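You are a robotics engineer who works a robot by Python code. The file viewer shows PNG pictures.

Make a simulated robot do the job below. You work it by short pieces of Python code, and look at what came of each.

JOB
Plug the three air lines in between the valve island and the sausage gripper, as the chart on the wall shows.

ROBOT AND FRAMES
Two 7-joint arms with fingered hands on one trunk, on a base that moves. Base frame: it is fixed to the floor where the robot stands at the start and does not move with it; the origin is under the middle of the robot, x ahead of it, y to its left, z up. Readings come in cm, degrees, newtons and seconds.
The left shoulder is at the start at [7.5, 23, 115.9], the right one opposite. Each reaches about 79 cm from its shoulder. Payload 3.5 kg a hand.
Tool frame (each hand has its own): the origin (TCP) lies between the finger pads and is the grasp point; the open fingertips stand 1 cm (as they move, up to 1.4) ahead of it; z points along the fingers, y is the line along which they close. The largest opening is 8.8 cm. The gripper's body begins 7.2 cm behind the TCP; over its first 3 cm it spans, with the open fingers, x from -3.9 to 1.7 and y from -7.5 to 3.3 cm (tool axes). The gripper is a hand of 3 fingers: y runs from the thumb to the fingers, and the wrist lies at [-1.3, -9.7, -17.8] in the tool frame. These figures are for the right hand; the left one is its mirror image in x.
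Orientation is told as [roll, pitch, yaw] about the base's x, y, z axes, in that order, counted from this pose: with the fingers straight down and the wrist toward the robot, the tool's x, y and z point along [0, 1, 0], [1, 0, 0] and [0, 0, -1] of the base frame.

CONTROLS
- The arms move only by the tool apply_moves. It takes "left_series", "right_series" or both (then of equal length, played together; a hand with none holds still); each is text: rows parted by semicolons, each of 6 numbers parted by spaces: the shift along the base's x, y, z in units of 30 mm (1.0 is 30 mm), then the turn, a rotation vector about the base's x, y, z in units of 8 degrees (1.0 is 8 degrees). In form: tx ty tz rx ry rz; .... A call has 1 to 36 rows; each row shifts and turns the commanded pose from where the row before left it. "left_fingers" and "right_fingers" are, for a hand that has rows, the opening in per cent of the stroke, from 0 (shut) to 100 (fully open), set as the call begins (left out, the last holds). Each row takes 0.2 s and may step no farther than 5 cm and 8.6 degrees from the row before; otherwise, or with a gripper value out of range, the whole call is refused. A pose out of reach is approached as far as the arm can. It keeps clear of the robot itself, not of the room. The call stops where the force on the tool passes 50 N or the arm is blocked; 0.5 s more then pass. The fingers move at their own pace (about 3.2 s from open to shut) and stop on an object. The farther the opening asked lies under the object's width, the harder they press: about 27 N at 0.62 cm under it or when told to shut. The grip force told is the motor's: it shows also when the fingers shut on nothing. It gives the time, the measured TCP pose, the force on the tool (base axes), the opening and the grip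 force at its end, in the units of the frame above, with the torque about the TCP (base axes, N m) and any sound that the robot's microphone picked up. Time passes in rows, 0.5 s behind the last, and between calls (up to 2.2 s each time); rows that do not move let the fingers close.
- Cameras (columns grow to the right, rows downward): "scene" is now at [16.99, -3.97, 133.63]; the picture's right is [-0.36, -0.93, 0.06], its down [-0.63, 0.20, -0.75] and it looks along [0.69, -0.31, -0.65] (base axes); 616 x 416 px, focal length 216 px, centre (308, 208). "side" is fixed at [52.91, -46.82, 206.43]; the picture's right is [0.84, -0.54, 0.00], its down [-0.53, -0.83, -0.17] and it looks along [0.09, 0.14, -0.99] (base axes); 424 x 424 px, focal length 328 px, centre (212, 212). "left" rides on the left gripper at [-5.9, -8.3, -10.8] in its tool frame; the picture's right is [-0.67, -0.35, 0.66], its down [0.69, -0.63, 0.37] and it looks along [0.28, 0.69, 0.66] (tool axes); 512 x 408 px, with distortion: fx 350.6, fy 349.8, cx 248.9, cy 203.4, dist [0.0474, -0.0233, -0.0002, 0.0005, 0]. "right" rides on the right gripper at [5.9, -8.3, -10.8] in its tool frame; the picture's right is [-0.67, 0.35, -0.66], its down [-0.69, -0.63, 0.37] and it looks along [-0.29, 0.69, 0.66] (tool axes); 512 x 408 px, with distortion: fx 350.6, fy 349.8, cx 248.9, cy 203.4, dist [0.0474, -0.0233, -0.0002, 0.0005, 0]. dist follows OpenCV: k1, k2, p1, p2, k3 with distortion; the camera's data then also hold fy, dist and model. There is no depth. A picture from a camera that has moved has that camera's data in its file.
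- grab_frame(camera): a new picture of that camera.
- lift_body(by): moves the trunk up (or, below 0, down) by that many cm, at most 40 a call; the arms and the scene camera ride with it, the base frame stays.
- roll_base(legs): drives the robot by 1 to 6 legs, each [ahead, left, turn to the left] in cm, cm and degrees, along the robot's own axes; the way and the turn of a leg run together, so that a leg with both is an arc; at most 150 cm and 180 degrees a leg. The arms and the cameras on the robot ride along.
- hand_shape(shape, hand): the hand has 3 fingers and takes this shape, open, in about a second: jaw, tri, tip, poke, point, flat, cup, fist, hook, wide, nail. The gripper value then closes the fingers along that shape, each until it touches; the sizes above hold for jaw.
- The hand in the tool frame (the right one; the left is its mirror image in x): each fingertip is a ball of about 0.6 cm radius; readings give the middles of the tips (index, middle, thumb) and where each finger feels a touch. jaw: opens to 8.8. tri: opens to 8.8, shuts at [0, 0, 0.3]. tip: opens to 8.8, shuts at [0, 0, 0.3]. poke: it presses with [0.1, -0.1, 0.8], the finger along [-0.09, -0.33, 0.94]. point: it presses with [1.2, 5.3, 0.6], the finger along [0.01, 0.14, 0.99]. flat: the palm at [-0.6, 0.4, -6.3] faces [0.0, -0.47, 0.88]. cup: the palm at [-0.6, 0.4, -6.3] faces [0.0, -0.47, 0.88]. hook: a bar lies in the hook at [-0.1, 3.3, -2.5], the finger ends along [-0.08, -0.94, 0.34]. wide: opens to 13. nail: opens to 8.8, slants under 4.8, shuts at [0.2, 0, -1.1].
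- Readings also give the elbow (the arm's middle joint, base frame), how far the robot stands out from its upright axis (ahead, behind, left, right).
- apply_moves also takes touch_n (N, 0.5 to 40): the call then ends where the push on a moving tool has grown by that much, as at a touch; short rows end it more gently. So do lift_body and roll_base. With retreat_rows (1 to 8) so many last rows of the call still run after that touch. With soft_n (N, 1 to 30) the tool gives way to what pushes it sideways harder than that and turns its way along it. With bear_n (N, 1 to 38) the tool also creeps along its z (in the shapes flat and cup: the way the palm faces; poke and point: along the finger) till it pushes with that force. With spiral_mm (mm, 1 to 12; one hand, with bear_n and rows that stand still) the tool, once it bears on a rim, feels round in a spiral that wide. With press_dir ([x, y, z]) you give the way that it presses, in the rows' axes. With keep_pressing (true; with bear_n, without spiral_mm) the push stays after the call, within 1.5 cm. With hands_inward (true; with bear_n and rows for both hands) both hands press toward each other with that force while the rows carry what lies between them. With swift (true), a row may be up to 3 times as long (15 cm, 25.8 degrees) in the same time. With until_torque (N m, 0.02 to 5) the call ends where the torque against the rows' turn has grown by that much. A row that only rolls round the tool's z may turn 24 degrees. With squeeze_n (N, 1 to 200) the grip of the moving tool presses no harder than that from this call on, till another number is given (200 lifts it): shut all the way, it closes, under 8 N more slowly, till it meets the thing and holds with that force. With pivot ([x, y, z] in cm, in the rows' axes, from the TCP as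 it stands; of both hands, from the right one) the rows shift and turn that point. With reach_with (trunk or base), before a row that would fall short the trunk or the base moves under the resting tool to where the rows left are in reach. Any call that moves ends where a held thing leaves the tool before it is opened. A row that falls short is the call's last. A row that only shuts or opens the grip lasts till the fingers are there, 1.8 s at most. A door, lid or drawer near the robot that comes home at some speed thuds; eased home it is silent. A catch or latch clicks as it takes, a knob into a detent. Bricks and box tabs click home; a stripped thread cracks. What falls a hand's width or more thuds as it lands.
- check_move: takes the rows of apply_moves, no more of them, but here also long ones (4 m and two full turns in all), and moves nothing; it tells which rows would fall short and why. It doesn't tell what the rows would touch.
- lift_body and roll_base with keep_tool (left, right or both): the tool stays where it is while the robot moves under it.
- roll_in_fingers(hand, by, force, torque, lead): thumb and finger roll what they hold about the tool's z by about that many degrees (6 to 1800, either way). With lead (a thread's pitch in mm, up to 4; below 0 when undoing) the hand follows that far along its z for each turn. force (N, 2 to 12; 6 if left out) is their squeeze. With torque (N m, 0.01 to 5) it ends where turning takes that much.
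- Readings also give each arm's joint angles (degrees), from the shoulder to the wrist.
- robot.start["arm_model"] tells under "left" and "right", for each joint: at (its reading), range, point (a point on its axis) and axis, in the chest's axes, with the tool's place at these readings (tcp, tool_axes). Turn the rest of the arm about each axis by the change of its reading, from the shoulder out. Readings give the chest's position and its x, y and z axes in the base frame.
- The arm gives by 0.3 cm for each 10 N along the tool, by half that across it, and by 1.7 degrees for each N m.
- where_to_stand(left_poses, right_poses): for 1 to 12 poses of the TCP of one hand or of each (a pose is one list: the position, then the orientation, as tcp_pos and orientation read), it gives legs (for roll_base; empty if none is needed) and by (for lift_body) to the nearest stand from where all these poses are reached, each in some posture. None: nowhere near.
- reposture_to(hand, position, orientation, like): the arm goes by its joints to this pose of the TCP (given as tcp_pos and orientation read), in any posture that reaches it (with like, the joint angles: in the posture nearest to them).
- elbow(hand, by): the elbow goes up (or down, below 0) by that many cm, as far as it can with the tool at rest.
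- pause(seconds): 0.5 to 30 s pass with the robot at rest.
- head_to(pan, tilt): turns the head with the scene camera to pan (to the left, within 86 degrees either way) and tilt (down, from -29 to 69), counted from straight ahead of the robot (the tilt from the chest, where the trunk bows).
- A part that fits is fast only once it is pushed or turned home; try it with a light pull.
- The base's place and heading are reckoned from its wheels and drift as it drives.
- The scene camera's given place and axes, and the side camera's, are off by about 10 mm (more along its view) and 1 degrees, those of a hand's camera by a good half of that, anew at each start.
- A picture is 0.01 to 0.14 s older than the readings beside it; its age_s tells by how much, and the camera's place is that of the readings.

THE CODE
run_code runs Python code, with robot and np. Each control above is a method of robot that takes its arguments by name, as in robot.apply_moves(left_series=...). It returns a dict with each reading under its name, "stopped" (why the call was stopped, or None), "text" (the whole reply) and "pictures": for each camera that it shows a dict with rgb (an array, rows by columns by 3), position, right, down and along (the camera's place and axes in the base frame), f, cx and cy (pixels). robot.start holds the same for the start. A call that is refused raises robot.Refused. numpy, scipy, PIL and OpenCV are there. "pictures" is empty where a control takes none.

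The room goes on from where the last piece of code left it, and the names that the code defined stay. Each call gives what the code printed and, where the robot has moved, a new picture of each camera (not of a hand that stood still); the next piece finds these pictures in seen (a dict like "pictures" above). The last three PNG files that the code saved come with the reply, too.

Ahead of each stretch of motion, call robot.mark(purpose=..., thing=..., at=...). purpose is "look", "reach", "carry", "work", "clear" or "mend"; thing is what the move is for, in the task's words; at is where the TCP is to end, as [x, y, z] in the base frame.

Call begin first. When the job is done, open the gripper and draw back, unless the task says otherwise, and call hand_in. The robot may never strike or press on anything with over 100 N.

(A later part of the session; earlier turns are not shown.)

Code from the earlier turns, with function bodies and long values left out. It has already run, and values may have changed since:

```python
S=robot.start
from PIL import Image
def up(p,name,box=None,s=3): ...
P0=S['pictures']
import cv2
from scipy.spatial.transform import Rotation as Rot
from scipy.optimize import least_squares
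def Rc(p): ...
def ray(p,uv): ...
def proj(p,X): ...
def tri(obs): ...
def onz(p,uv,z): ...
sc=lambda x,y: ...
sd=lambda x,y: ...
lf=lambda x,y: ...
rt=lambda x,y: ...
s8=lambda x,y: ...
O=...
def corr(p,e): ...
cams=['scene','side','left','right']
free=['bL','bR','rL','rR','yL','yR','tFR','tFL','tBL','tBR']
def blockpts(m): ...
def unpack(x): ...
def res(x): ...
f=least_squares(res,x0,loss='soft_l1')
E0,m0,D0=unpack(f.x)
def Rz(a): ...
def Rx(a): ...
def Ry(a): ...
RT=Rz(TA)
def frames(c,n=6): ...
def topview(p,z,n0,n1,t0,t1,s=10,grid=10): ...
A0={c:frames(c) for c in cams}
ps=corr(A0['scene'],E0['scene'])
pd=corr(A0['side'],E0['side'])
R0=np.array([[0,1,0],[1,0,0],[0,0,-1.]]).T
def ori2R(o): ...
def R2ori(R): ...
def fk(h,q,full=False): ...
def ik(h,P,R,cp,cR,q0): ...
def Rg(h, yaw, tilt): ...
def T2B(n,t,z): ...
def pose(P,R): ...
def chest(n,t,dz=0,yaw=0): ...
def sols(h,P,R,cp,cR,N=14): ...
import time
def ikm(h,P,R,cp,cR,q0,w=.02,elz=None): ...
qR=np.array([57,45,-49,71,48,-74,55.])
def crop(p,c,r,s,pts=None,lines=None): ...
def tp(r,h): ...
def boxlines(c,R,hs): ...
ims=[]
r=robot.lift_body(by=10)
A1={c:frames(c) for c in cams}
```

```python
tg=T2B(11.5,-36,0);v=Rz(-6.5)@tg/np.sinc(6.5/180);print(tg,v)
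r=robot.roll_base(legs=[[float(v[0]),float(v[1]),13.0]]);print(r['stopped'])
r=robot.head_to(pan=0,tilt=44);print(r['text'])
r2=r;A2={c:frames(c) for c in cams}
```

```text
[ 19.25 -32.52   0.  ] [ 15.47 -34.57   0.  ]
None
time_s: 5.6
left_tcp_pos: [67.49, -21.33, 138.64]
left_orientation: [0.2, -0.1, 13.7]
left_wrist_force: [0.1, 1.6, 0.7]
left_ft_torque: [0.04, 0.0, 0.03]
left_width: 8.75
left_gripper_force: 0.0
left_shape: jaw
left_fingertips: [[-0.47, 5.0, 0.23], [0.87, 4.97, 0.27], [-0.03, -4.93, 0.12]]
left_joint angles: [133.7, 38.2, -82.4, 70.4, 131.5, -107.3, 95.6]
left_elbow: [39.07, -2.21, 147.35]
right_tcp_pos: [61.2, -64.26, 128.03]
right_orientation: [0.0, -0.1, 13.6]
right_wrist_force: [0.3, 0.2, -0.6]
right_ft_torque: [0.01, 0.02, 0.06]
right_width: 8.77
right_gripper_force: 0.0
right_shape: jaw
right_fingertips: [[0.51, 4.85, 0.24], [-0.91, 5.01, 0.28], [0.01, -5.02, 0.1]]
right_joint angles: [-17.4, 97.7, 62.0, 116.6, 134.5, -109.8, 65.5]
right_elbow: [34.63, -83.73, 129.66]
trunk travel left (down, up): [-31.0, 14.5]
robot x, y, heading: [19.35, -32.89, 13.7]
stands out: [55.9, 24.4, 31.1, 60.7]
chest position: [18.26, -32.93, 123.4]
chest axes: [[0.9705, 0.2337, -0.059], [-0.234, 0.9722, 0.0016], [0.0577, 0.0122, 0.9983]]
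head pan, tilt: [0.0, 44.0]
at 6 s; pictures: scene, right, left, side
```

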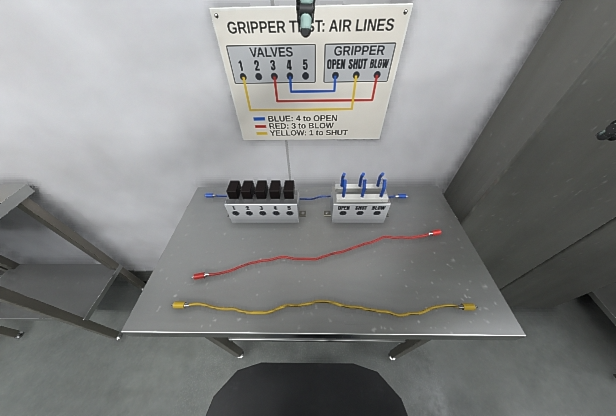

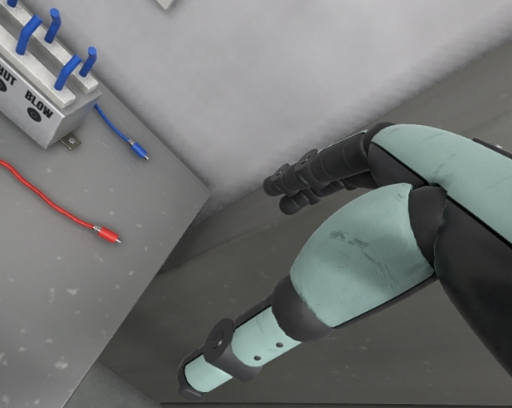

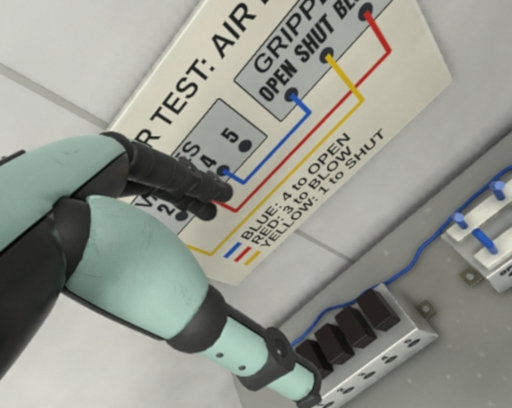

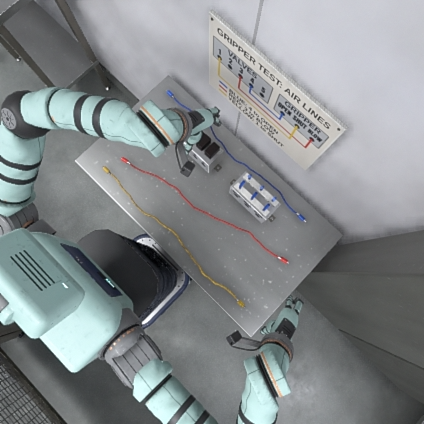

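```python
from scipy import ndimage as ndi
def darkblob(p,X,rad=.85,search=1.5,uv=None):
    c=proj(p,X) if uv is None else np.array(uv,float);d=(X-p['position'])@p['along']
    if d<=0:return None
    rp=rad*p['f']/d;H,W=p['rgb'].shape[:2]
    if not(rp<c[0]<W-rp and rp<c[1]<H-rp):return None
    w=int(rp*2.5+5);x0,y0=max(0,int(c[0])-w),max(0,int(c[1])-w)
    g=p['rgb'][y0:int(c[1])+w,x0:int(c[0])+w].astype(np.float32).mean(2);k=4
    g=cv2.resize(g,None,fx=k,fy=k,interpolation=cv2.INTER_CUBIC)
    th=(np.percentile(g,2)+np.percentile(g,65))/2
    m=ndi.binary_fill_holes(g<th);lab,n=ndi.label(m);best=None
    for i in range(1,n+1):
        yy,xx=np.nonzero(lab==i);a=len(xx)/k/k
        if xx.min()==0 or yy.min()==0 or xx.max()==g.shape[1]-1 or yy.max()==g.shape[0]-1:continue
        if not .25*np.pi*rp*rp<a<1.6*np.pi*rp*rp:continue
        u=np.array([x0+(xx.mean()+.5)/k,y0+(yy.mean()+.5)/k]);dd=np.linalg.norm(u-c)
        fill=len(xx)/(4*np.pi*np.sqrt(np.linalg.det(np.cov(xx,yy))))
        if fill>.96 and dd<search*rp+1 and(best is None or dd<best[0]):best=(dd,u)
    return None if best is None else best[1]
def colscore(rgb,col):
    f=rgb.astype(np.float32);R,G,B=f[...,0],f[...,1],f[...,2]
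    return {'b':B-R,'r':R-(G+B)/2,'y':(R+G)/2-B}[col]
def plugblob(p,X,col):
    c=proj(p,X);d=(X-p['position'])@p['along']
    if d<=0:return None
    rp=.85*p['f']/d;H,W=p['rgb'].shape[:2]
    if not(2*rp<c[0]<W-2*rp and 2*rp<c[1]<H-2*rp):return None
    w=int(rp*3+6);x0,y0=max(0,int(c[0])-w),max(0,int(c[1])-w);k=4
    g=cv2.resize(colscore(p['rgb'][y0:int(c[1])+w,x0:int(c[0])+w],col),None,fx=k,fy=k,interpolation=cv2.INTER_CUBIC)
    if g.max()<50:return None
    m=(g>(np.percentile(g,98)+np.median(g))/2).astype(np.uint8);s=int(rp*k*1.1)|1
    m=cv2.morphologyEx(m,cv2.MORPH_OPEN,cv2.getStructuringElement(cv2.MORPH_ELLIPSE,(s,s)));lab,n=ndi.label(m)
    if n==0:return None
    i=np.argmax(ndi.sum(m,lab,range(1,n+1)))+1;yy,xx=np.nonzero(lab==i)
    return np.array([x0+(xx.mean()+.5)/k,y0+(yy.mean()+.5)/k])
ports=['v1','v2','v3','v4','v5','open','shut','blow'];plugs=['bL','bR','rL','rR','yL','yR']
V=[];OB=[]
def addview(c,p,stand,E,D,names=None,show=True):
    V.append((c,p,stand));i=len(V)-1;q=corr(p,E[c]);o={}
    for k in (ports+plugs if names is None else names):
        u=darkblob(q,D[k]) if k in ports else plugblob(q,D[k],k[0])
        if u is not None:OB.append((i,k,u,.3 if k in ports else .45));o[k]=(u-proj(q,D[k])).round(1)
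    if show:print(i,c,o)
    return i
for c in cams:
    i=addview(c,A0[c],0,E0,D0,[k for k in ports+plugs if c in O[k] and not(c=='side' and k in ports)])
    for k in O:
        if k not in ports+plugs and c in O[k]:OB.append((i,k,O[k][c],.7))
addview('scene',A1['scene'],0,E0,D0,ports+['bL','rL','rR','yL','yR'])
addview('left',A1['left'],0,E0,D0);addview('right',A1['right'],0,E0,D0)
addview('scene',A2['scene'],1,E0,D0);addview('left',A2['left'],1,E0,D0,ports[1:5]);addview('right',A2['right'],1,E0,D0)
up(A2['right'],'a.png',(0,0,260,260),5);up(A2['left'],'b.png',(280,150,512,408),5);up(A2['scene'],'c.png',(110,150,540,350),3.5)
```

```text
0 scene {'v1': array([ 0., -0.]), 'v2': array([-0.,  0.]), 'v3': array([-0.1,  0.2]), 'v4': array([-0.1,  0.2]), 'v5': array([-0.1,  0.2]), 'open': array([0.2, 0.1]), 'shut': array([0.1, 0. ]), 'blow': array([ 0., -0.]), 'bL': array([ 0.2, -0. ]), 'rL': array([0.1, 0. ]), 'rR': array([-7.9,  5.8]), 'yL': array([0.1, 0.3]), 'yR': array([ 0.2, -0.2])}
1 side {'bL': array([ 0.3, -0.5]), 'bR': array([0.1, 0.5]), 'rL': array([-0.3, -0.2]), 'rR': array([0.2, 0.3]), 'yL': array([-0. , -0.2]), 'yR': array([-0.1,  0.2])}
2 left {'v1': array([-0. ,  0.3]), 'v2': array([0.1, 0.3]), 'v3': array([0.1, 0.3]), 'v4': array([0.1, 0.3]), 'v5': array([0.2, 0.3]), 'open': array([ 0.4, -1.2]), 'bL': array([-0.2,  0.2]), 'rL': array([-0.1, -0.1])}
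3 right {'open': array([-0. ,  0.2]), 'shut': array([0.1, 0.2]), 'blow': array([0.2, 0.1]), 'bR': array([0.2, 0.4])}
4 scene {'v1': array([-0. , -0.5]), 'v2': array([ 0. , -0.4]), 'v3': array([-0.1, -0.3]), 'v4': array([-0. , -0.3]), 'v5': array([-0. , -0.2]), 'open': array([ 0.1, -0.3]), 'shut': array([ 0.2, -0.3]), 'blow': array([ 0.1, -0.2]), 'bL': array([ 0.2, -0.6]), 'rL': array([ 0. , -0.5]), 'rR': array([-7.3,  5.6]), 'yL': array([-0. , -0.4]), 'yR': array([ 0.1, -0.6])}
5 left {'v1': array([ 0.1, -0.9]), 'v2': array([ 0.2, -1.1]), 'v3': array([ 0.3, -1.1]), 'v4': array([ 0.3, -1.1]), 'v5': array([ 0.3, -1.1]), 'bL': array([-0. , -0.8]), 'rL': array([ 0.3, -1.8])}
6 right {'v4': array([-4. , -2.1]), 'v5': array([-3.6, -1.7]), 'open': array([-1.5, -0.4]), 'shut': array([-1.3, -0.5]), 'blow': array([-1.2, -0.5]), 'bR': array([-1. , -0.4]), 'rR': array([-0.3, -0.3]), 'yR': array([-0.1,  0.4])}
7 scene {'v1': array([-3. ,  0.6]), 'v2': array([-2.9,  0.6]), 'v3': array([-3.1,  0.6]), 'v4': array([-3.1,  0.6]), 'v5': array([-3.1,  0.5]), 'open': array([-2.7,  0.2]), 'shut': array([-2.9,  0.1]), 'blow': array([-3. , -0.1]), 'bL': array([-3. ,  0.5]), 'bR': array([-2.5, -0.3]), 'rL': array([-3.1,  1. ]), 'rR': array([-2.9, -0.8]), 'yL': array([-3.4,  1.2]), 'yR': array([-3.6, -1.1])}
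8 left {'v2': array([-2.7,  2. ]), 'v3': array([-2.8,  2. ]), 'v4': array([-3.1,  1.9]), 'v5': array([-3.4,  1.9])}
9 right {'blow': array([-5.4, -5.1]), 'bR': array([-3.2, -4.3]), 'rR': array([-1.8, -4. ])}
at 6 s; pictures: a.png, b.png, c.png
```

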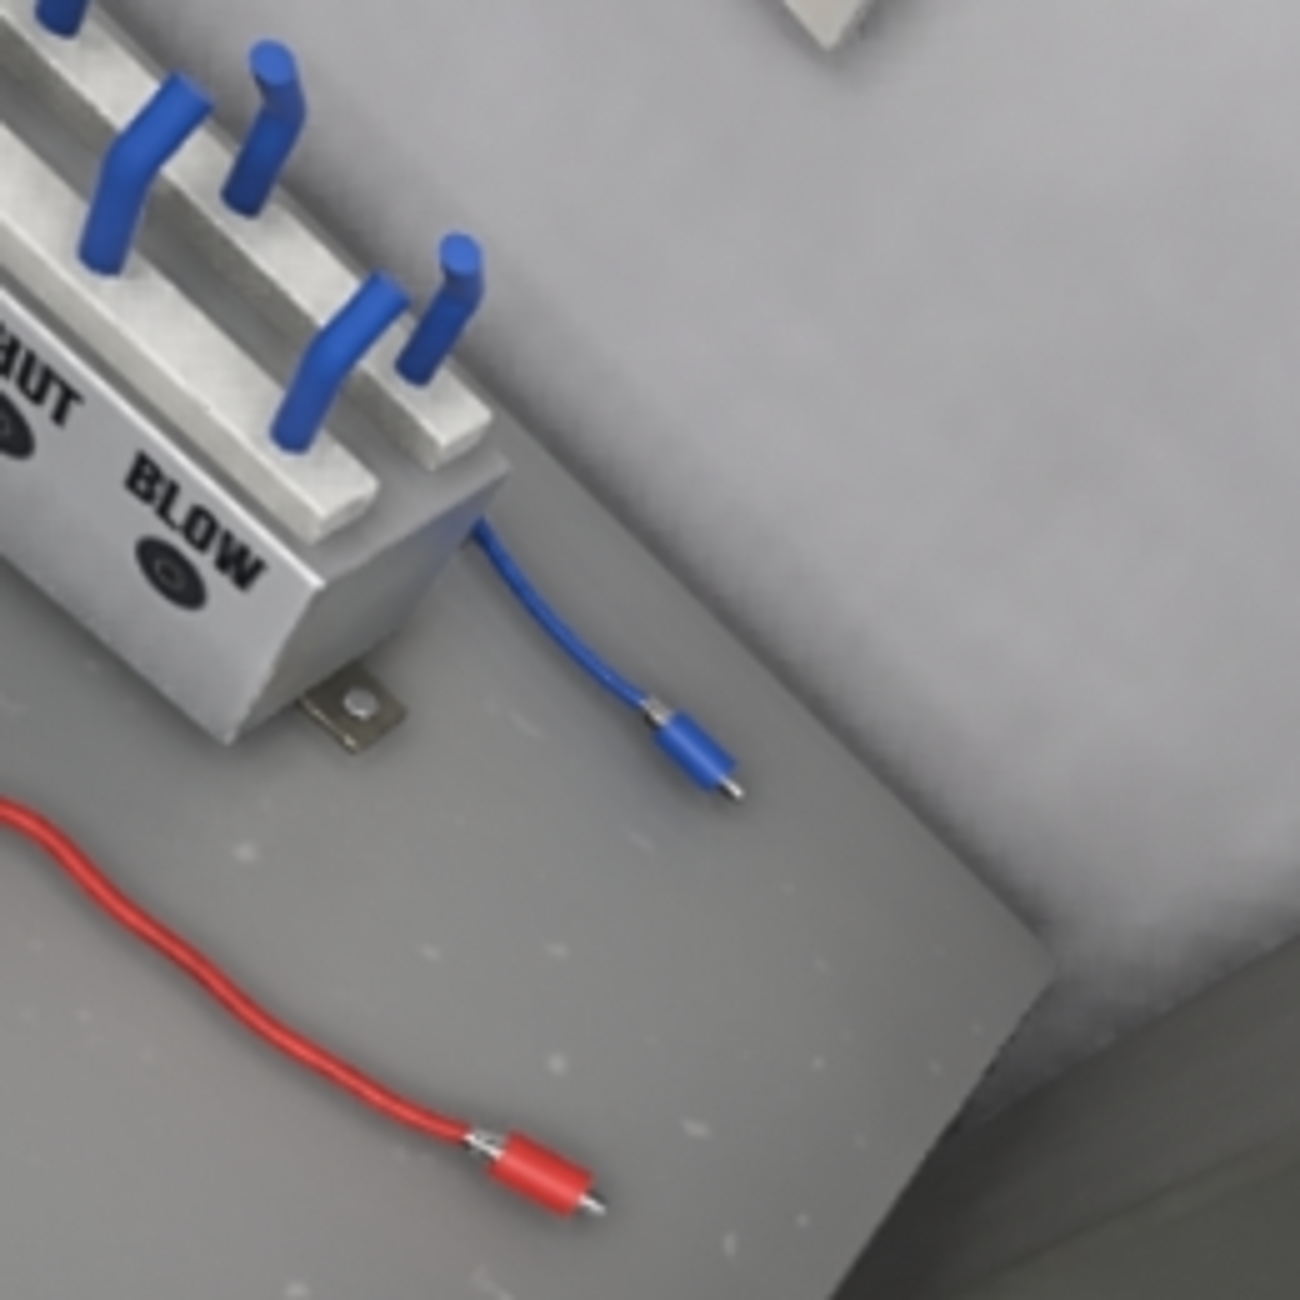

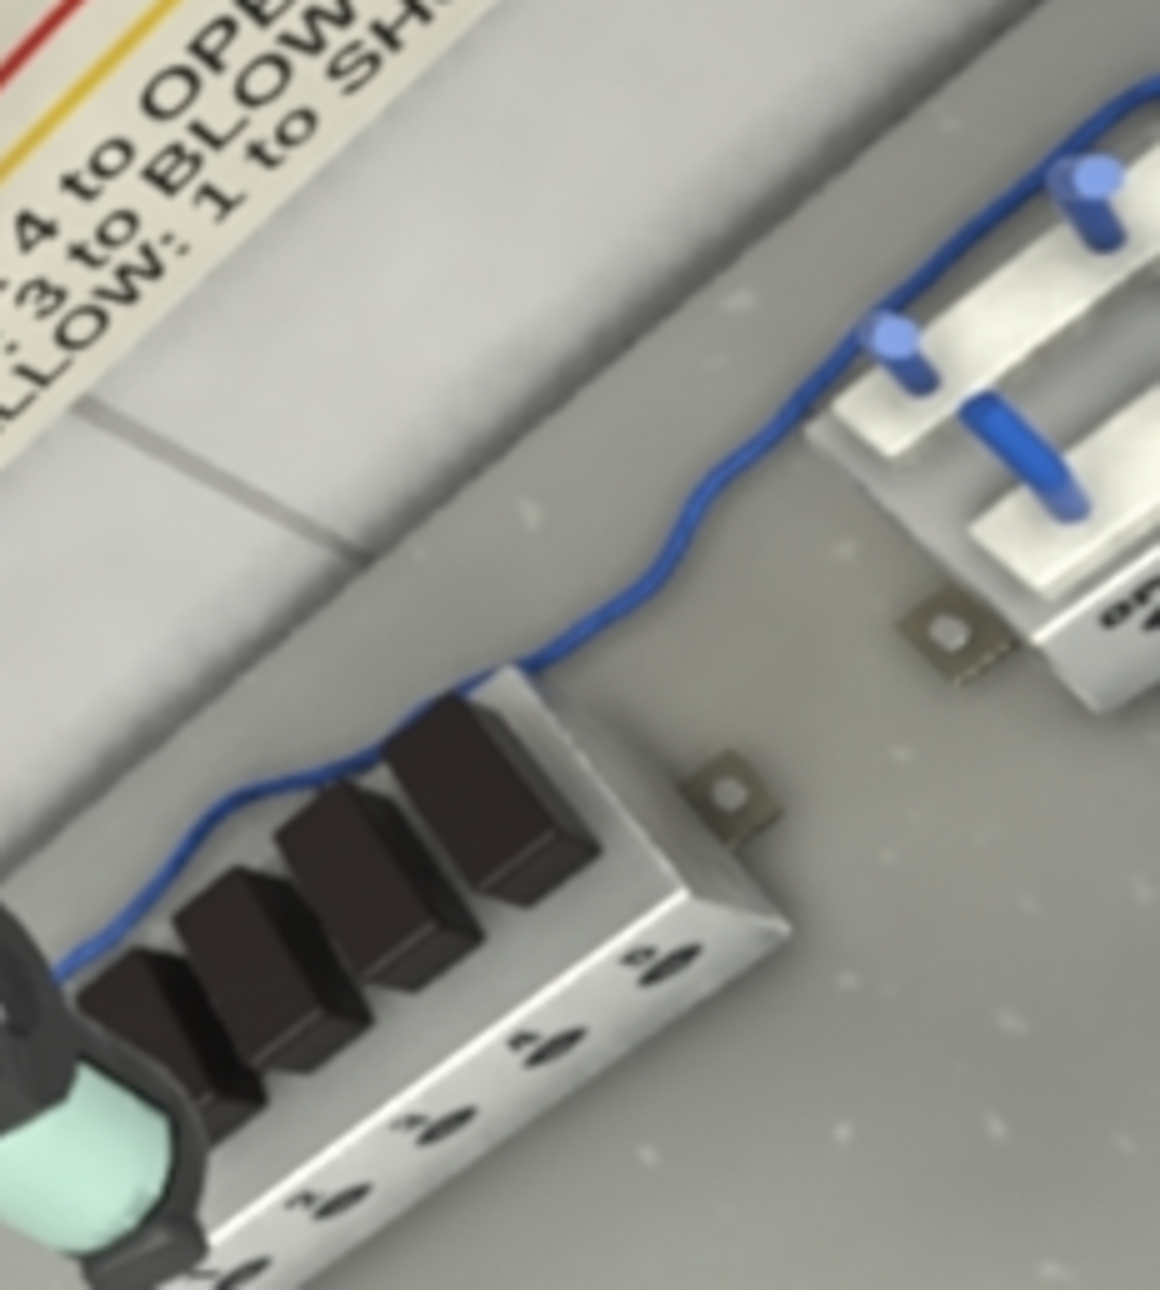

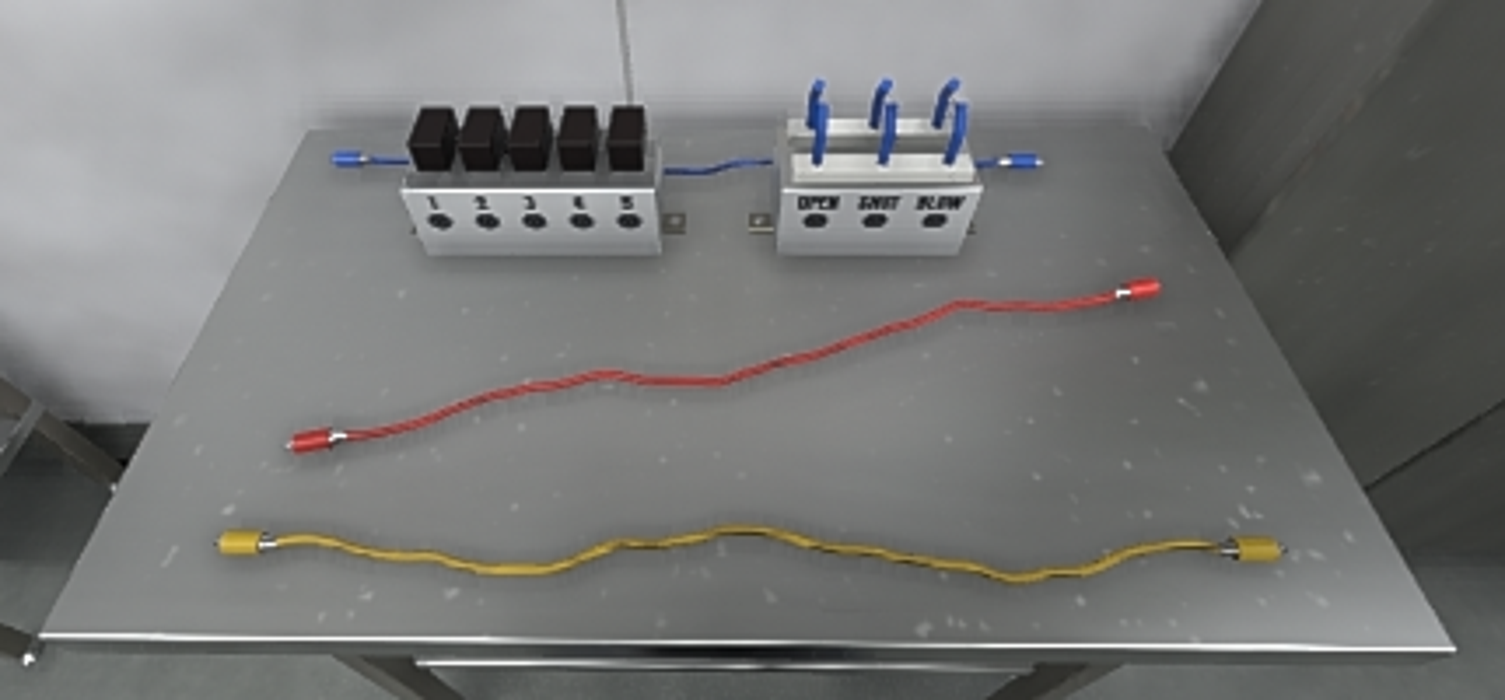

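```python
OB=[o for o in OB if not(o[1]=='rR' and o[0] in(0,4)) and not(o[0]==2 and o[1]=='open')]
f35=lambda x,y:np.array([110+x/3.5,150+y/3.5])
for k,u in dict(vTL=f35(402,188),vTR=f35(657,188),vBL=f35(428,255),vBR=f35(660,255),gTL=f35(781,189),gTR=f35(983,189),gBL=f35(777,255),gBR=f35(960,255),tFL=f35(39,636),tFR=f35(1456,651),tBL=f35(308,129),tBR=f35(1150,125)).items():OB.append((7,k,u,.7))
f5=lambda x,y:np.array([280+x/5,150+y/5])
for k,u in dict(vTR=f5(686,894),vBR=f5(792,930),gTL=f5(1036,640),gBL=f5(1097,712)).items():OB.append((8,k,u,.7))
for k,u in dict(gTR=(322,587),gBR=(229,746),tBR=(1058,970)).items():OB.append((9,k,np.array(u)/5,.7))
def moved(p,s):
    q=dict(p);R=Rz(s[2]);c=np.array([19,-33,0.]);q['position']=R@(p['position']-c)+c+[s[0],s[1],0]
    for k in('right','down','along'):q[k]=R@p[k]
    return q
TIP=[] # (view, world point, uv, sigma)
def BA(cur=1,verbose=True):
    global E,M,D,SO,VE,XB
    nv=len(V);ns=max(v[2] for v in V)+1;n0=39+2*len(free)
    byv=[[o for o in OB if o[0]==i] for i in range(nv)]
    def parts(x):
        E,m,D=unpack(x[:n0]);so=x[n0:n0+3*ns].reshape(ns,3);ve=x[n0+3*ns:].reshape(nv,6);return E,m,D,so,ve
    def f(x):
        E,m,D,so,ve=parts(x);r=[]
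        for c in cams:r.append(E[c]/(np.array([.6,.6,1.,.6,.6,.6])*(1 if c in('scene','side') else .55)))
        for s in range(ns):r.append(so[s]/(1e-3 if s==cur else 1.))
        r.append((ve/np.array([.08]*3+[.08]*3)).ravel())
        for i,(c,p,s) in enumerate(V):
            if not byv[i]:continue
            q=moved(corr(p,E[c]+ve[i]),so[s])
            r.append(((np.atleast_2d(proj(q,[D[o[1]] for o in byv[i]]))-np.array([o[2] for o in byv[i]]))/np.array([[o[3]] for o in byv[i]])).ravel())
        for c,p,X,u,sg in TIP:r.append((proj(corr(p,E[c]),X)-u)/sg)
        return np.concatenate(r)
    x=np.r_[XB,np.zeros(3*ns+6*nv)];s=least_squares(f,x,loss='soft_l1',f_scale=1.5,max_nfev=25)
    E,M,D,SO,VE=parts(s.x);XB=s.x[:n0];sd_=np.sqrt(np.diag(np.linalg.inv(s.jac.T@s.jac)))
    if verbose:
        print('cost',s.cost,len(s.fun),'max',abs(s.fun).max());
        for i,c in enumerate(cams):print(c,E[c],sd_[6*i:6*i+6])
        print(M,'\n',sd_[24:39]);print(SO)
        for k in ports+plugs:print(k,D[k],RT.T@D[k])
XB=f.x.copy();t0=time.time();BA();print(time.time()-t0);print(VE)
ims=[]
for h in('left','right'):
    P,R=tp(r2,h);pts=P+np.array(r2[h+'_fingertips'])@R.T;q=corr(A2[h],E[h]);row=[]
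    for c in(pts[:2].mean(0),pts[2]):
        Ls=[]
        for X in pts:
            v=X-q['position'];v/=np.linalg.norm(v);a=np.cross(v,[0,0,1]);a/=np.linalg.norm(a);b=np.cross(v,a);th=np.linspace(0,6.283,40)[:,None];Ls.append(X+.6*(a*np.cos(th)+b*np.sin(th)))
        im,o=crop(q,proj(q,c),40,7,pts,Ls);row.append(im);print(h,o)
    ims.append(np.hstack(row))
Image.fromarray(np.vstack(ims)).save('a.png')
```

```text
cost 30.11621934966915 344 max 1.9756850000198614
scene [ 0.7  -0.13  0.33 -0.05 -1.11 -0.  ] [0.31 0.3  0.31 0.15 0.21 0.16]
side [ 0.46 -0.23 -0.76  0.07  0.58 -0.04] [0.58 0.51 0.54 0.26 0.28 0.24]
left [ 0.08  0.04 -0.45  0.1   0.25  0.2 ] [0.27 0.25 0.35 0.22 0.23 0.18]
right [-0.22 -0.02 -0.33  0.16  0.15 -0.04] [0.26 0.27 0.34 0.24 0.19 0.18]
[ 88.34   4.72   8.85  69.78  -5.54  13.74   4.2   10.82  76.88 -34.62  13.45   5.18   8.34   4.71   8.71] 
 [0.51 0.07 0.12 0.34 0.38 0.25 0.03 0.09 0.35 0.27 0.37 0.04 0.07 0.07 0.11]
[[-0.06  0.22  0.5 ]
 [ 0.   -0.   -0.  ]]
v1 [67.79  2.62 93.07] [ 66.66 -12.58  93.07]
v2 [68.78 -1.46 93.07] [ 66.72 -16.78  93.07]
v3 [69.78 -5.54 93.07] [ 66.78 -20.98  93.07]
v4 [70.78 -9.62 93.07] [ 66.84 -25.18  93.07]
v5 [ 71.77 -13.7   93.07] [ 66.9  -29.38  93.07]
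open [ 75.68 -29.59  93.06] [ 67.17 -45.74  93.06]
shut [ 76.88 -34.62  93.06] [ 67.21 -50.91  93.06]
blow [ 78.09 -39.66  93.06] [ 67.26 -56.09  93.06]
bL [76.29 18.8  89.19] [78.56  1.29 89.19]
bR [ 91.98 -48.72  89.19] [ 78.78 -68.03  89.19]
rL [48.13  4.45 89.19] [47.91 -6.41 89.19]
rR [ 77.97 -58.17  89.19] [ 63.02 -74.11  89.19]
yL [40.36  4.84 89.19] [40.42 -4.29 89.19]
yR [ 56.8  -62.56  89.19] [ 41.4  -73.66  89.19]
1.9115111827850342
[[-0.    0.    0.    0.01 -0.01  0.01]
 [ 0.01 -0.   -0.    0.    0.01 -0.  ]
 [ 0.01 -0.06 -0.01  0.04  0.01 -0.04]
 [-0.05 -0.02 -0.03  0.04 -0.05 -0.01]
 [-0.01  0.01 -0.01 -0.02 -0.01  0.01]
 [-0.01  0.02 -0.   -0.02 -0.01  0.02]
 [ 0.04  0.01  0.01 -0.02  0.05  0.02]
 [ 0.02 -0.02  0.01  0.01  0.01 -0.02]
 [-0.    0.04 -0.   -0.01  0.01  0.04]
 [-0.    0.01  0.01 -0.    0.   -0.01]]
left (178, 162)
left (267, 342)
right (240, 164)
right (151, 353)
at 6 s; pictures: a.png
```

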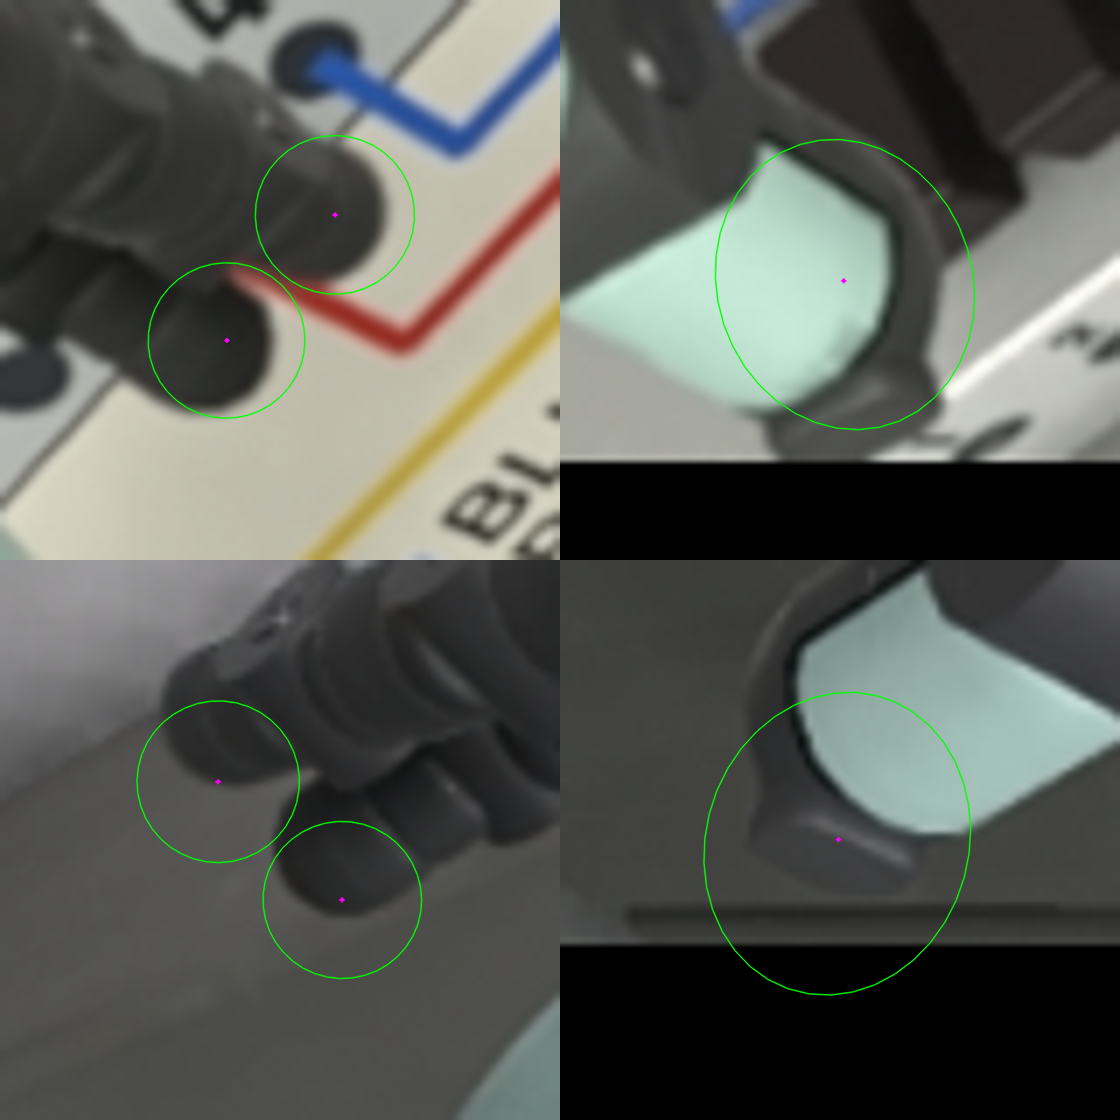

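```python
TIP=[]
for h,us in dict(left=[(178+318/7,162+211/7),(178+205/7,162+343/7),(267+252/7,342+290/7)],right=[(240+235/7,164+152/7),(240+347/7,164+284/7),(151+308/7,353+178/7)]).items():
    P,R=tp(r2,h);pts=P+np.array(r2[h+'_fingertips'])@R.T
    for X,u,sg in zip(pts,us,(2,2,4)):TIP.append((h,A2[h],X,np.array(u),sg))
BA()
def cv(i):
    c,p,s=V[i];return moved(corr(p,E[c]+VE[i]),SO[s])
for a,b in(('tFL','tFR'),('tBL','tBR'),('v1','blow')):
    d=D[a]-D[b];print(np.degrees(np.arctan2(-d[0],d[1])))
```

```text
cost 32.230983157738 356 max 1.8922222374440676
scene [ 0.76  0.09  0.3  -0.07 -1.02  0.06] [0.25 0.23 0.17 0.15 0.19 0.15]
side [ 0.46 -0.15 -0.86 -0.01  0.59  0.06] [0.56 0.49 0.44 0.24 0.27 0.21]
left [ 0.19  0.04 -0.41  0.1   0.37  0.27] [0.09 0.09 0.18 0.21 0.21 0.16]
right [-0.32  0.43 -0.33  0.2   0.19  0.06] [0.09 0.11 0.18 0.22 0.16 0.16]
[ 88.04   4.74   8.89  69.75  -5.63  13.65   4.21  10.85  76.82 -34.82  13.33   5.19   8.37   4.72   8.73] 
 [0.37 0.07 0.12 0.22 0.26 0.23 0.03 0.08 0.23 0.15 0.35 0.04 0.06 0.07 0.11]
[[-0.05  0.25  0.51]
 [ 0.   -0.   -0.  ]]
v1 [67.76  2.55 92.78] [ 66.62 -12.64  92.78]
v2 [68.75 -1.54 92.78] [ 66.67 -16.85  92.78]
v3 [69.75 -5.63 92.78] [ 66.73 -21.06  92.78]
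v4 [70.74 -9.73 92.78] [ 66.78 -25.27  92.78]
v5 [ 71.73 -13.82  92.78] [ 66.84 -29.48  92.78]
open [ 75.63 -29.76  92.76] [ 67.07 -45.9   92.76]
shut [ 76.82 -34.82  92.76] [ 67.11 -51.09  92.76]
blow [ 78.02 -39.87  92.76] [ 67.15 -56.29  92.76]
bL [76.29 18.75 88.89] [78.55  1.24 88.89]
bR [ 91.95 -48.97  88.89] [ 78.7  -68.27  88.89]
rL [48.05  4.42 88.89] [47.82 -6.42 88.89]
rR [ 77.87 -58.43  88.89] [ 62.86 -74.34  88.89]
yL [40.26  4.83 88.89] [40.33 -4.28 88.89]
yR [ 56.63 -62.8   88.89] [ 41.18 -73.86  88.89]
13.49822611735849
13.3294005260686
13.600919330829605
at 6 s; pictures: none, as the robot has not moved
```

```python
TA=13.45;RT=Rz(TA)
B2T=lambda X:np.array(X)@RT
for k in D:print(k,B2T(D[k]))
def show(nm,obs):
    X,e=tri([(cv(i),np.array(u,float)) for i,u in obs]);print(nm,B2T(X),e)
g5=lambda x,y:np.array([x/5,y/5])
show('prong base FR',[(9,g5(290,440)),(3,rt(768,530))])
show('prong top FR',[(9,g5(394,288)),(3,rt(905,398))])
show('prong top BR',[(9,g5(460,252)),(3,rt(918,345))])
show('bar top FR',[(9,g5(326,526)),(3,rt(798,601))])
show('bar top FR back',[(9,g5(377,485)),(3,rt(812,563))])
show('bar back top',[(9,g5(491,414)),(1,sd(836,810))])
show('coil1 top FL',[(2,lf(279,582)),(0,s8(86,502))])
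show('coil1 top BL',[(2,lf(200,522)),(0,s8(50,433))])
show('coil5 top FR',[(2,lf(620,121)),(8,f5(548,836))])
print('back corner',B2T(onz(cv(9),g5(510,467),96.8)),B2T(onz(cv(8),f5(513,668),96.8)))
for nm,u in dict(ferr=(468,1137),rear=(497,1153),front=(581,1196),tip=(604,1210),s1=(556,1152),s2=(532,1198),bferr=(644,702),brear=(666,724),bfront=(722,780),btip=(743,798),b1=(712,734),b2=(678,768)).items():print(nm,B2T(onz(cv(9),g5(*u),88.89)))
```

```text
v1 [ 66.49 -13.28  92.78]
v2 [ 66.51 -17.49  92.78]
v3 [ 66.52 -21.7   92.78]
v4 [ 66.54 -25.91  92.78]
v5 [ 66.55 -30.12  92.78]
vTL [ 66.48 -10.85  96.93]
vTR [ 66.56 -32.55  96.93]
vBL [ 66.48 -10.85  88.04]
vBR [ 66.56 -32.55  88.04]
open [ 66.63 -46.54  92.76]
shut [ 66.62 -51.73  92.76]
blow [ 66.61 -56.93  92.76]
gTL [ 66.64 -43.36  96.77]
gTR [ 66.6  -60.1   96.77]
gBL [ 66.64 -43.36  88.04]
gBR [ 66.6  -60.1   88.04]
bL [78.56  0.49 88.89]
bR [ 78.04 -69.02  88.89]
rL [47.76 -6.88 88.89]
rR [ 62.15 -74.94  88.89]
yL [40.28 -4.67 88.89]
yR [ 40.47 -74.25  88.89]
tFR [ 34.73 -84.27  88.04]
tFL [34.65  6.81 88.04]
tBL [84.03  6.92 88.04]
tBR [ 83.83 -84.43  88.04]
prong base FR [ 68.13 -57.26  98.51] [array([ 0. , -0.6]), array([-0.1,  0.5])]
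prong top FR [ 69.41 -57.26 103.6 ] [array([-0.2,  0.7]), array([ 0.1, -0.6])]
prong top BR [ 71.81 -57.2  103.75] [array([-0.1,  0.3]), array([ 0. , -0.3])]
bar top FR [ 67.4  -59.22  97.92] [array([ 0.1, -0.9]), array([-0.1,  0.7])]
bar top FR back [ 69.18 -59.17  98.2 ] [array([-0.1,  0.1]), array([-0. , -0.1])]
bar back top [ 73.63 -59.18  98.5 ] [array([0.1, 0. ]), array([-0., -0.])]
coil1 top FL [ 68.55 -12.02 100.29] [array([-0.1,  0.1]), array([0.1, 0. ])]
coil1 top BL [ 72.98 -11.95 100.51] [array([-0.1,  0. ]), array([0.1, 0. ])]
coil5 top FR [ 68.86 -31.16  99.92] [array([ 0.2, -0. ]), array([-0.2, -0.1])]
back corner [ 74.26 -60.13  96.8 ] [ 74.24 -32.68  96.8 ]
ferr [ 61.6  -72.67  88.89]
rear [ 61.79 -73.57  88.89]
front [ 62.45 -76.18  88.89]
tip [ 62.58 -76.96  88.89]
s1 [ 63.02 -74.78  88.89]
s2 [ 61.41 -75.17  88.89]
bferr [ 78.08 -66.68  88.89]
brear [ 78.05 -67.69  88.89]
bfront [ 77.97 -70.31  88.89]
btip [ 78.04 -71.24  88.89]
b1 [ 79.19 -68.95  88.89]
b2 [ 76.99 -69.03  88.89]
at 6 s; pictures: none, as the robot has not moved
```

```python
BOX=[([66.5,-32.6,88],[74.3,-10.85,96.9]),([68.5,-31.2,88],[73,-12,100.4]),([66.6,-60.1,88],[74.3,-43.4,96.8]),([67.3,-59.2,88],[73.6,-44.2,98.3]),([67.8,-57.6,88],[73,-46,104])]
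def bdist(X):
    X=np.atleast_2d(B2T(X));return min(np.linalg.norm(np.maximum(0,np.maximum(np.array(a)-X,X-np.array(b))),axis=1).min() for a,b in BOX)
CT={}
for h in('left','right'):
    P,R=tp(r2,h);q=corr(A2[h],E[h]);g=np.stack(np.meshgrid(*[np.linspace(-1.15,1.15,6)]*3),-1).reshape(-1,3)
    pts=np.r_[(q['position']-q['along']*1.15+g@Rc(q).T-P)@R,(A2[h]['position']-A2[h]['along']*1.15+g@Rc(q).T-P)@R];CT[h]=pts;print(h,(q['position']-P)@R)
for h,k,s in(('left','bL',1),('right','bR',-1)):
    for tl in(0,5,8,10,12,15):
        o=[]
        for yaw,pit in((0,0),(0,5),(-5*s,5)):
            R=RT@Rz(yaw)@Ry(pit)@Rx(s*tl)@R0;P=D[k]-s*RT[:,1]*.45-R[:,2]*.4
            o.append(round(bdist(P+CT[h]@R.T),2))
        print(h,tl,o,B2T(P+CT[h].mean(0)@R.T))
```

```text
left [ -6.13  -8.71 -10.93]
right [  5.93  -8.79 -10.59]
left 0 [np.float64(3.84), np.float64(4.12), np.float64(4.85)] [ 69.8   -5.57 101.68]
left 5 [np.float64(2.66), np.float64(2.85), np.float64(3.62)] [ 69.66  -6.58 101.08]
left 8 [np.float64(2.04), np.float64(2.12), np.float64(2.92)] [ 69.57  -7.16 100.68]
left 10 [np.float64(1.66), np.float64(1.67), np.float64(2.49)] [ 69.52  -7.54 100.4 ]
left 12 [np.float64(1.28), np.float64(1.28), np.float64(2.11)] [ 69.46  -7.91 100.1 ]
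left 15 [np.float64(0.75), np.float64(0.75), np.float64(1.58)] [69.37 -8.44 99.63]
right 0 [np.float64(2.26), np.float64(2.71), np.float64(3.22)] [ 69.31 -63.06 101.48]
right 5 [np.float64(1.13), np.float64(1.59), np.float64(2.09)] [ 69.17 -62.06 100.89]
right 8 [np.float64(0.48), np.float64(0.93), np.float64(1.42)] [ 69.09 -61.49 100.5 ]
right 10 [np.float64(0.06), np.float64(0.51), np.float64(0.97)] [ 69.03 -61.12 100.22]
right 12 [np.float64(0.0), np.float64(0.16), np.float64(0.53)] [ 68.97 -60.76  99.93]
right 15 [np.float64(0.0), np.float64(0.0), np.float64(0.0)] [ 68.89 -60.24  99.47]
at 6 s; pictures: none, as the robot has not moved
```

```python
from scipy.spatial.transform import Slerp
from scipy.interpolate import PchipInterpolator
def ease(n,a=.25):
    u=(np.arange(n)+.5)/n;v=np.minimum(1,np.minimum(u,1-u)/a);return np.r_[0,np.cumsum(v)/v.sum()]
def path(h,W,n,knots=None,a=.25):
    W=[tp(r,h)]+list(W);Ps=np.array([w[0] for w in W]);Rs=Rot.from_matrix([w[1] for w in W])
    if knots is None:
        d=np.linalg.norm(np.diff(Ps,axis=0),axis=1)+np.degrees((Rs[1:]*Rs[:-1].inv()).magnitude())*.3+1e-6;knots=np.r_[0,np.cumsum(d)/d.sum()]
    knots=np.array(knots,float);knots[-1]=1
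    s=np.clip(ease(n,a),0,1);return PchipInterpolator(knots,Ps)(s),Slerp(knots,Rs)(s)
def rows(Ps,Rs,hold=0):
    d=np.diff(Ps,axis=0)/3;w=np.degrees((Rs[1:]*Rs[:-1].inv()).as_rotvec())/8
    return '; '.join([' '.join('%.4f'%v for v in x) for x in np.c_[d,w]]+['0 0 0 0 0 0']*hold)
def brief(r):
    print('stopped:',r['stopped'],'t',r['time_s'],{k:v for k,v in r.items() if k not in S and k not in('pictures','text')})
    for h in('left','right'):
        P,R=tp(r,h);print(h,'T',B2T(P),'ori',R2ori(RT.T@R),'F',B2T(r[h+'_wrist_force']),'tq',B2T(r[h+'_ft_torque']),'w',r[h+'_width'],r[h+'_gripper_force'],'\n    tips',r[h+'_fingertips'],'q',np.round(r[h+'_joint angles']),'el',B2T(r[h+'_elbow']).round())
def go(L=None,R=None,n=10,lf=None,rf=None,hold=0,check=False,knots=None,a=.25,quiet=False,**kw):
    global r
    A={}
    if L is not None:A['left_series']=rows(*path('left',L,n,knots,a),hold)
    if R is not None:A['right_series']=rows(*path('right',R,n,knots,a),hold)
    if check:
        for k,v in A.items():
            x=np.array([[float(t) for t in s.split()] for s in v.split(';')]);print(k,'max step',np.linalg.norm(x[:,:3],axis=1).max()*3,np.linalg.norm(x[:,3:],axis=1).max()*8)
        print(robot.check_move(**A)['text']);return
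    if lf is not None:A['left_fingers']=lf
    if rf is not None:A['right_fingers']=rf
    r=robot.apply_moves(**A,**kw)
    if not quiet:brief(r)
    return r
Z=np.array([0,0,1.]);N_=RT[:,0];T_=RT[:,1]
def RG(h,yaw,tilt,pit=0):return RT@Rz(yaw)@Ry(pit)@Rx(tilt if h=='left' else -tilt)@R0
RLb=RG('left',0,10);RRb=RG('right',2,7,3)
WL=[(T2B(74,-4,110),RG('left',0,8)),(D['bL']-T_*.45+Z*6,RLb)];WR=[(T2B(73,-70,108),RG('right',1,5,2)),(D['bR']+T_*.45+Z*6,RRb)]
go(WL,WR,n=20,check=True)
for h,W in(('left',WL),('right',WR)):
    Ps,Rs=path(h,W,20);print([round(bdist(P+CT[h]@R.T),1) for P,R in zip(Ps,Rs.as_matrix())])
```

```text
left_series max step 4.4224538030374045 0.7046642320992318
right_series max step 3.5948268581393457 0.5787816168469763
every row is in reach
left fingertips at the last pose, as now bent (base frame): [[81.1, 19.0, 94.7], [80.9, 20.4, 94.9], [71.4, 17.2, 94.9]]
right fingertips at the last pose, as now bent (base frame): [[96.4, -46.7, 94.5], [96.9, -48.0, 94.6], [87.0, -49.8, 95.2]]
[np.float64(47.4), np.float64(47.2), np.float64(46.7), np.float64(45.9), np.float64(44.8), np.float64(43.4), np.float64(42.0), np.float64(39.7), np.float64(36.8), np.float64(33.8), np.float64(30.6), np.float64(27.4), np.float64(24.1), np.float64(20.7), np.float64(17.3), np.float64(13.7), np.float64(10.3), np.float64(7.7), np.float64(5.8), np.float64(4.8), np.float64(4.4)]
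[np.float64(47.9), np.float64(47.5), np.float64(46.5), np.float64(44.8), np.float64(42.5), np.float64(39.5), np.float64(36.3), np.float64(33.1), np.float64(30.0), np.float64(26.9), np.float64(23.9), np.float64(21.0), np.float64(18.1), np.float64(15.4), np.float64(12.5), np.float64(9.5), np.float64(6.7), np.float64(4.6), np.float64(3.3), np.float64(2.7), np.float64(2.6)]
at 6 s; pictures: scene, side
```

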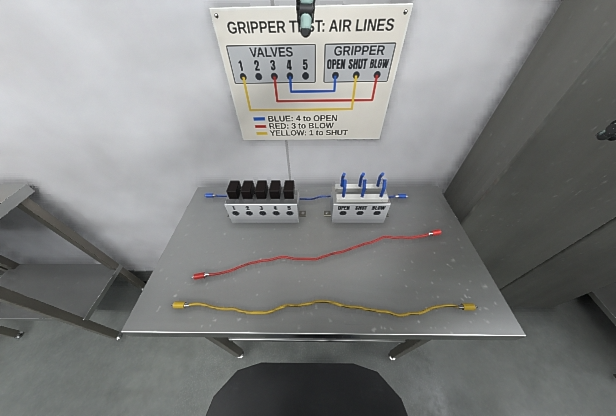

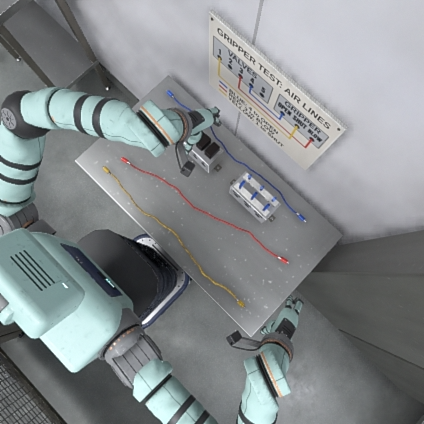

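```python
fl=lambda X:[float(v) for v in X]
WL[1]=(D['bL']-T_*.45+Z*4.5,RLb);WR[1]=(D['bR']+T_*.45+Z*4.5,RRb)
robot.mark(purpose='reach',thing='both plugs of the blue air line',at=fl(WR[1][0]))
go(WL,WR,n=20,lf=40,rf=40)
r3=r;A3={c:frames(c) for c in cams}
```

```text
stopped: None t 11.5 {"left joints allow a turn about the tool's z of": [30.0, -60.0], "right joints allow a turn about the tool's z of": [60.0, -30.0]}
left T [78.26  0.16 93.62] ori [ 9.7   0.3  -0.05] F [ 0.46 -0.21 -0.1 ] tq [0.02 0.01 0.01] w 3.47 0.0 
    tips [[-0.47, 2.29, 0.32], [0.9, 2.39, 0.2], [-0.03, -2.43, 0.34]] q [ 73.  50. -82.  52.  81. -47.  41.] el [ 41.   3. 120.]
right T [ 78.01 -68.52  93.56] ori [-7.2   3.1   1.95] F [ 0.64 -0.77  0.5 ] tq [ 0.01 -0.01  0.02] w 3.56 0.1 
    tips [[0.56, 2.3, 0.38], [-0.88, 2.36, 0.26], [-0.03, -2.39, 0.22]] q [ 58.  38. -35.  52.  62. -71.  33.] el [ 41. -73. 113.]
at 12 s; pictures: scene, right, left, side
```

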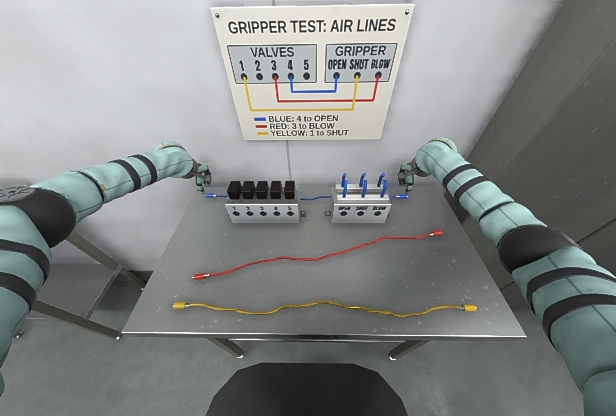

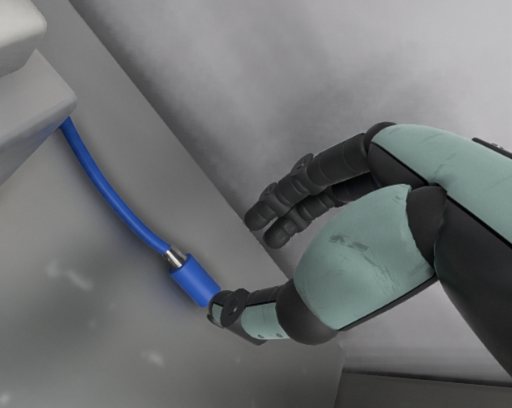

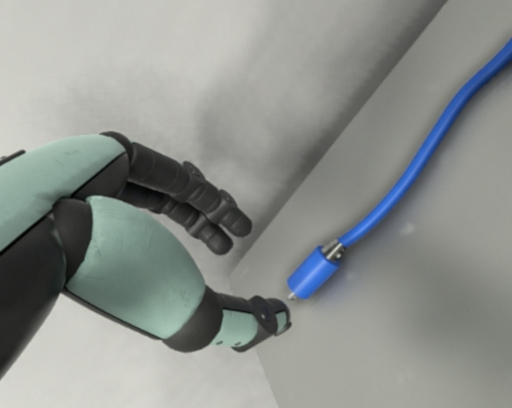

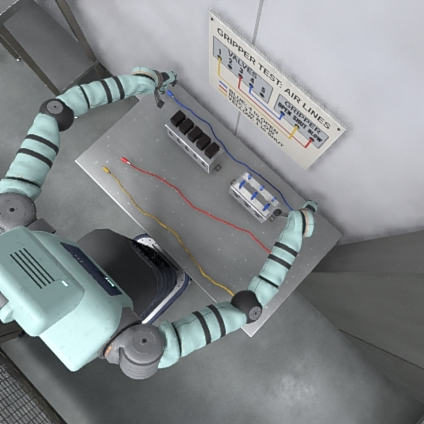

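```python
PR,PL,PP=.83,2.62,.87
def circ(c,ax,rad,n=48):
    ax=ax/np.linalg.norm(ax);a=np.cross(ax,[.01,.02,1]);a/=np.linalg.norm(a);b=np.cross(ax,a);th=np.linspace(0,2*np.pi,n)[:,None];return c+rad*(a*np.cos(th)+b*np.sin(th))
def pluglines(c,ax):
    return [circ(c-ax*PL/2,ax,PR),circ(c+ax*PL/2,ax,PR),circ(c+ax*(PL/2+PP),ax,.2),circ(c-ax*(PL/2+1),ax,.42),np.array([c-ax*(PL/2+1),c+ax*(PL/2+PP)])]
def tiplines(q,r,h,rad=.55):
    P,R=tp(r,h);return [circ(X,X-q['position'],rad) for X in P+np.array(r[h+'_fingertips'])@R.T]
ims=[]
for h,k,s in(('left','bL',1),('right','bR',-1)):
    q=corr(A3[h],E[h]);im,o=crop(q,proj(q,D[k])+[-s*30,0],85,7,None,pluglines(D[k],s*T_)+tiplines(q,r,h));print(o);Image.fromarray(im).save(h[0]+'.png')
```

```text
(199, 193)
(137, 192)
at 12 s; pictures: l.png, r.png
```

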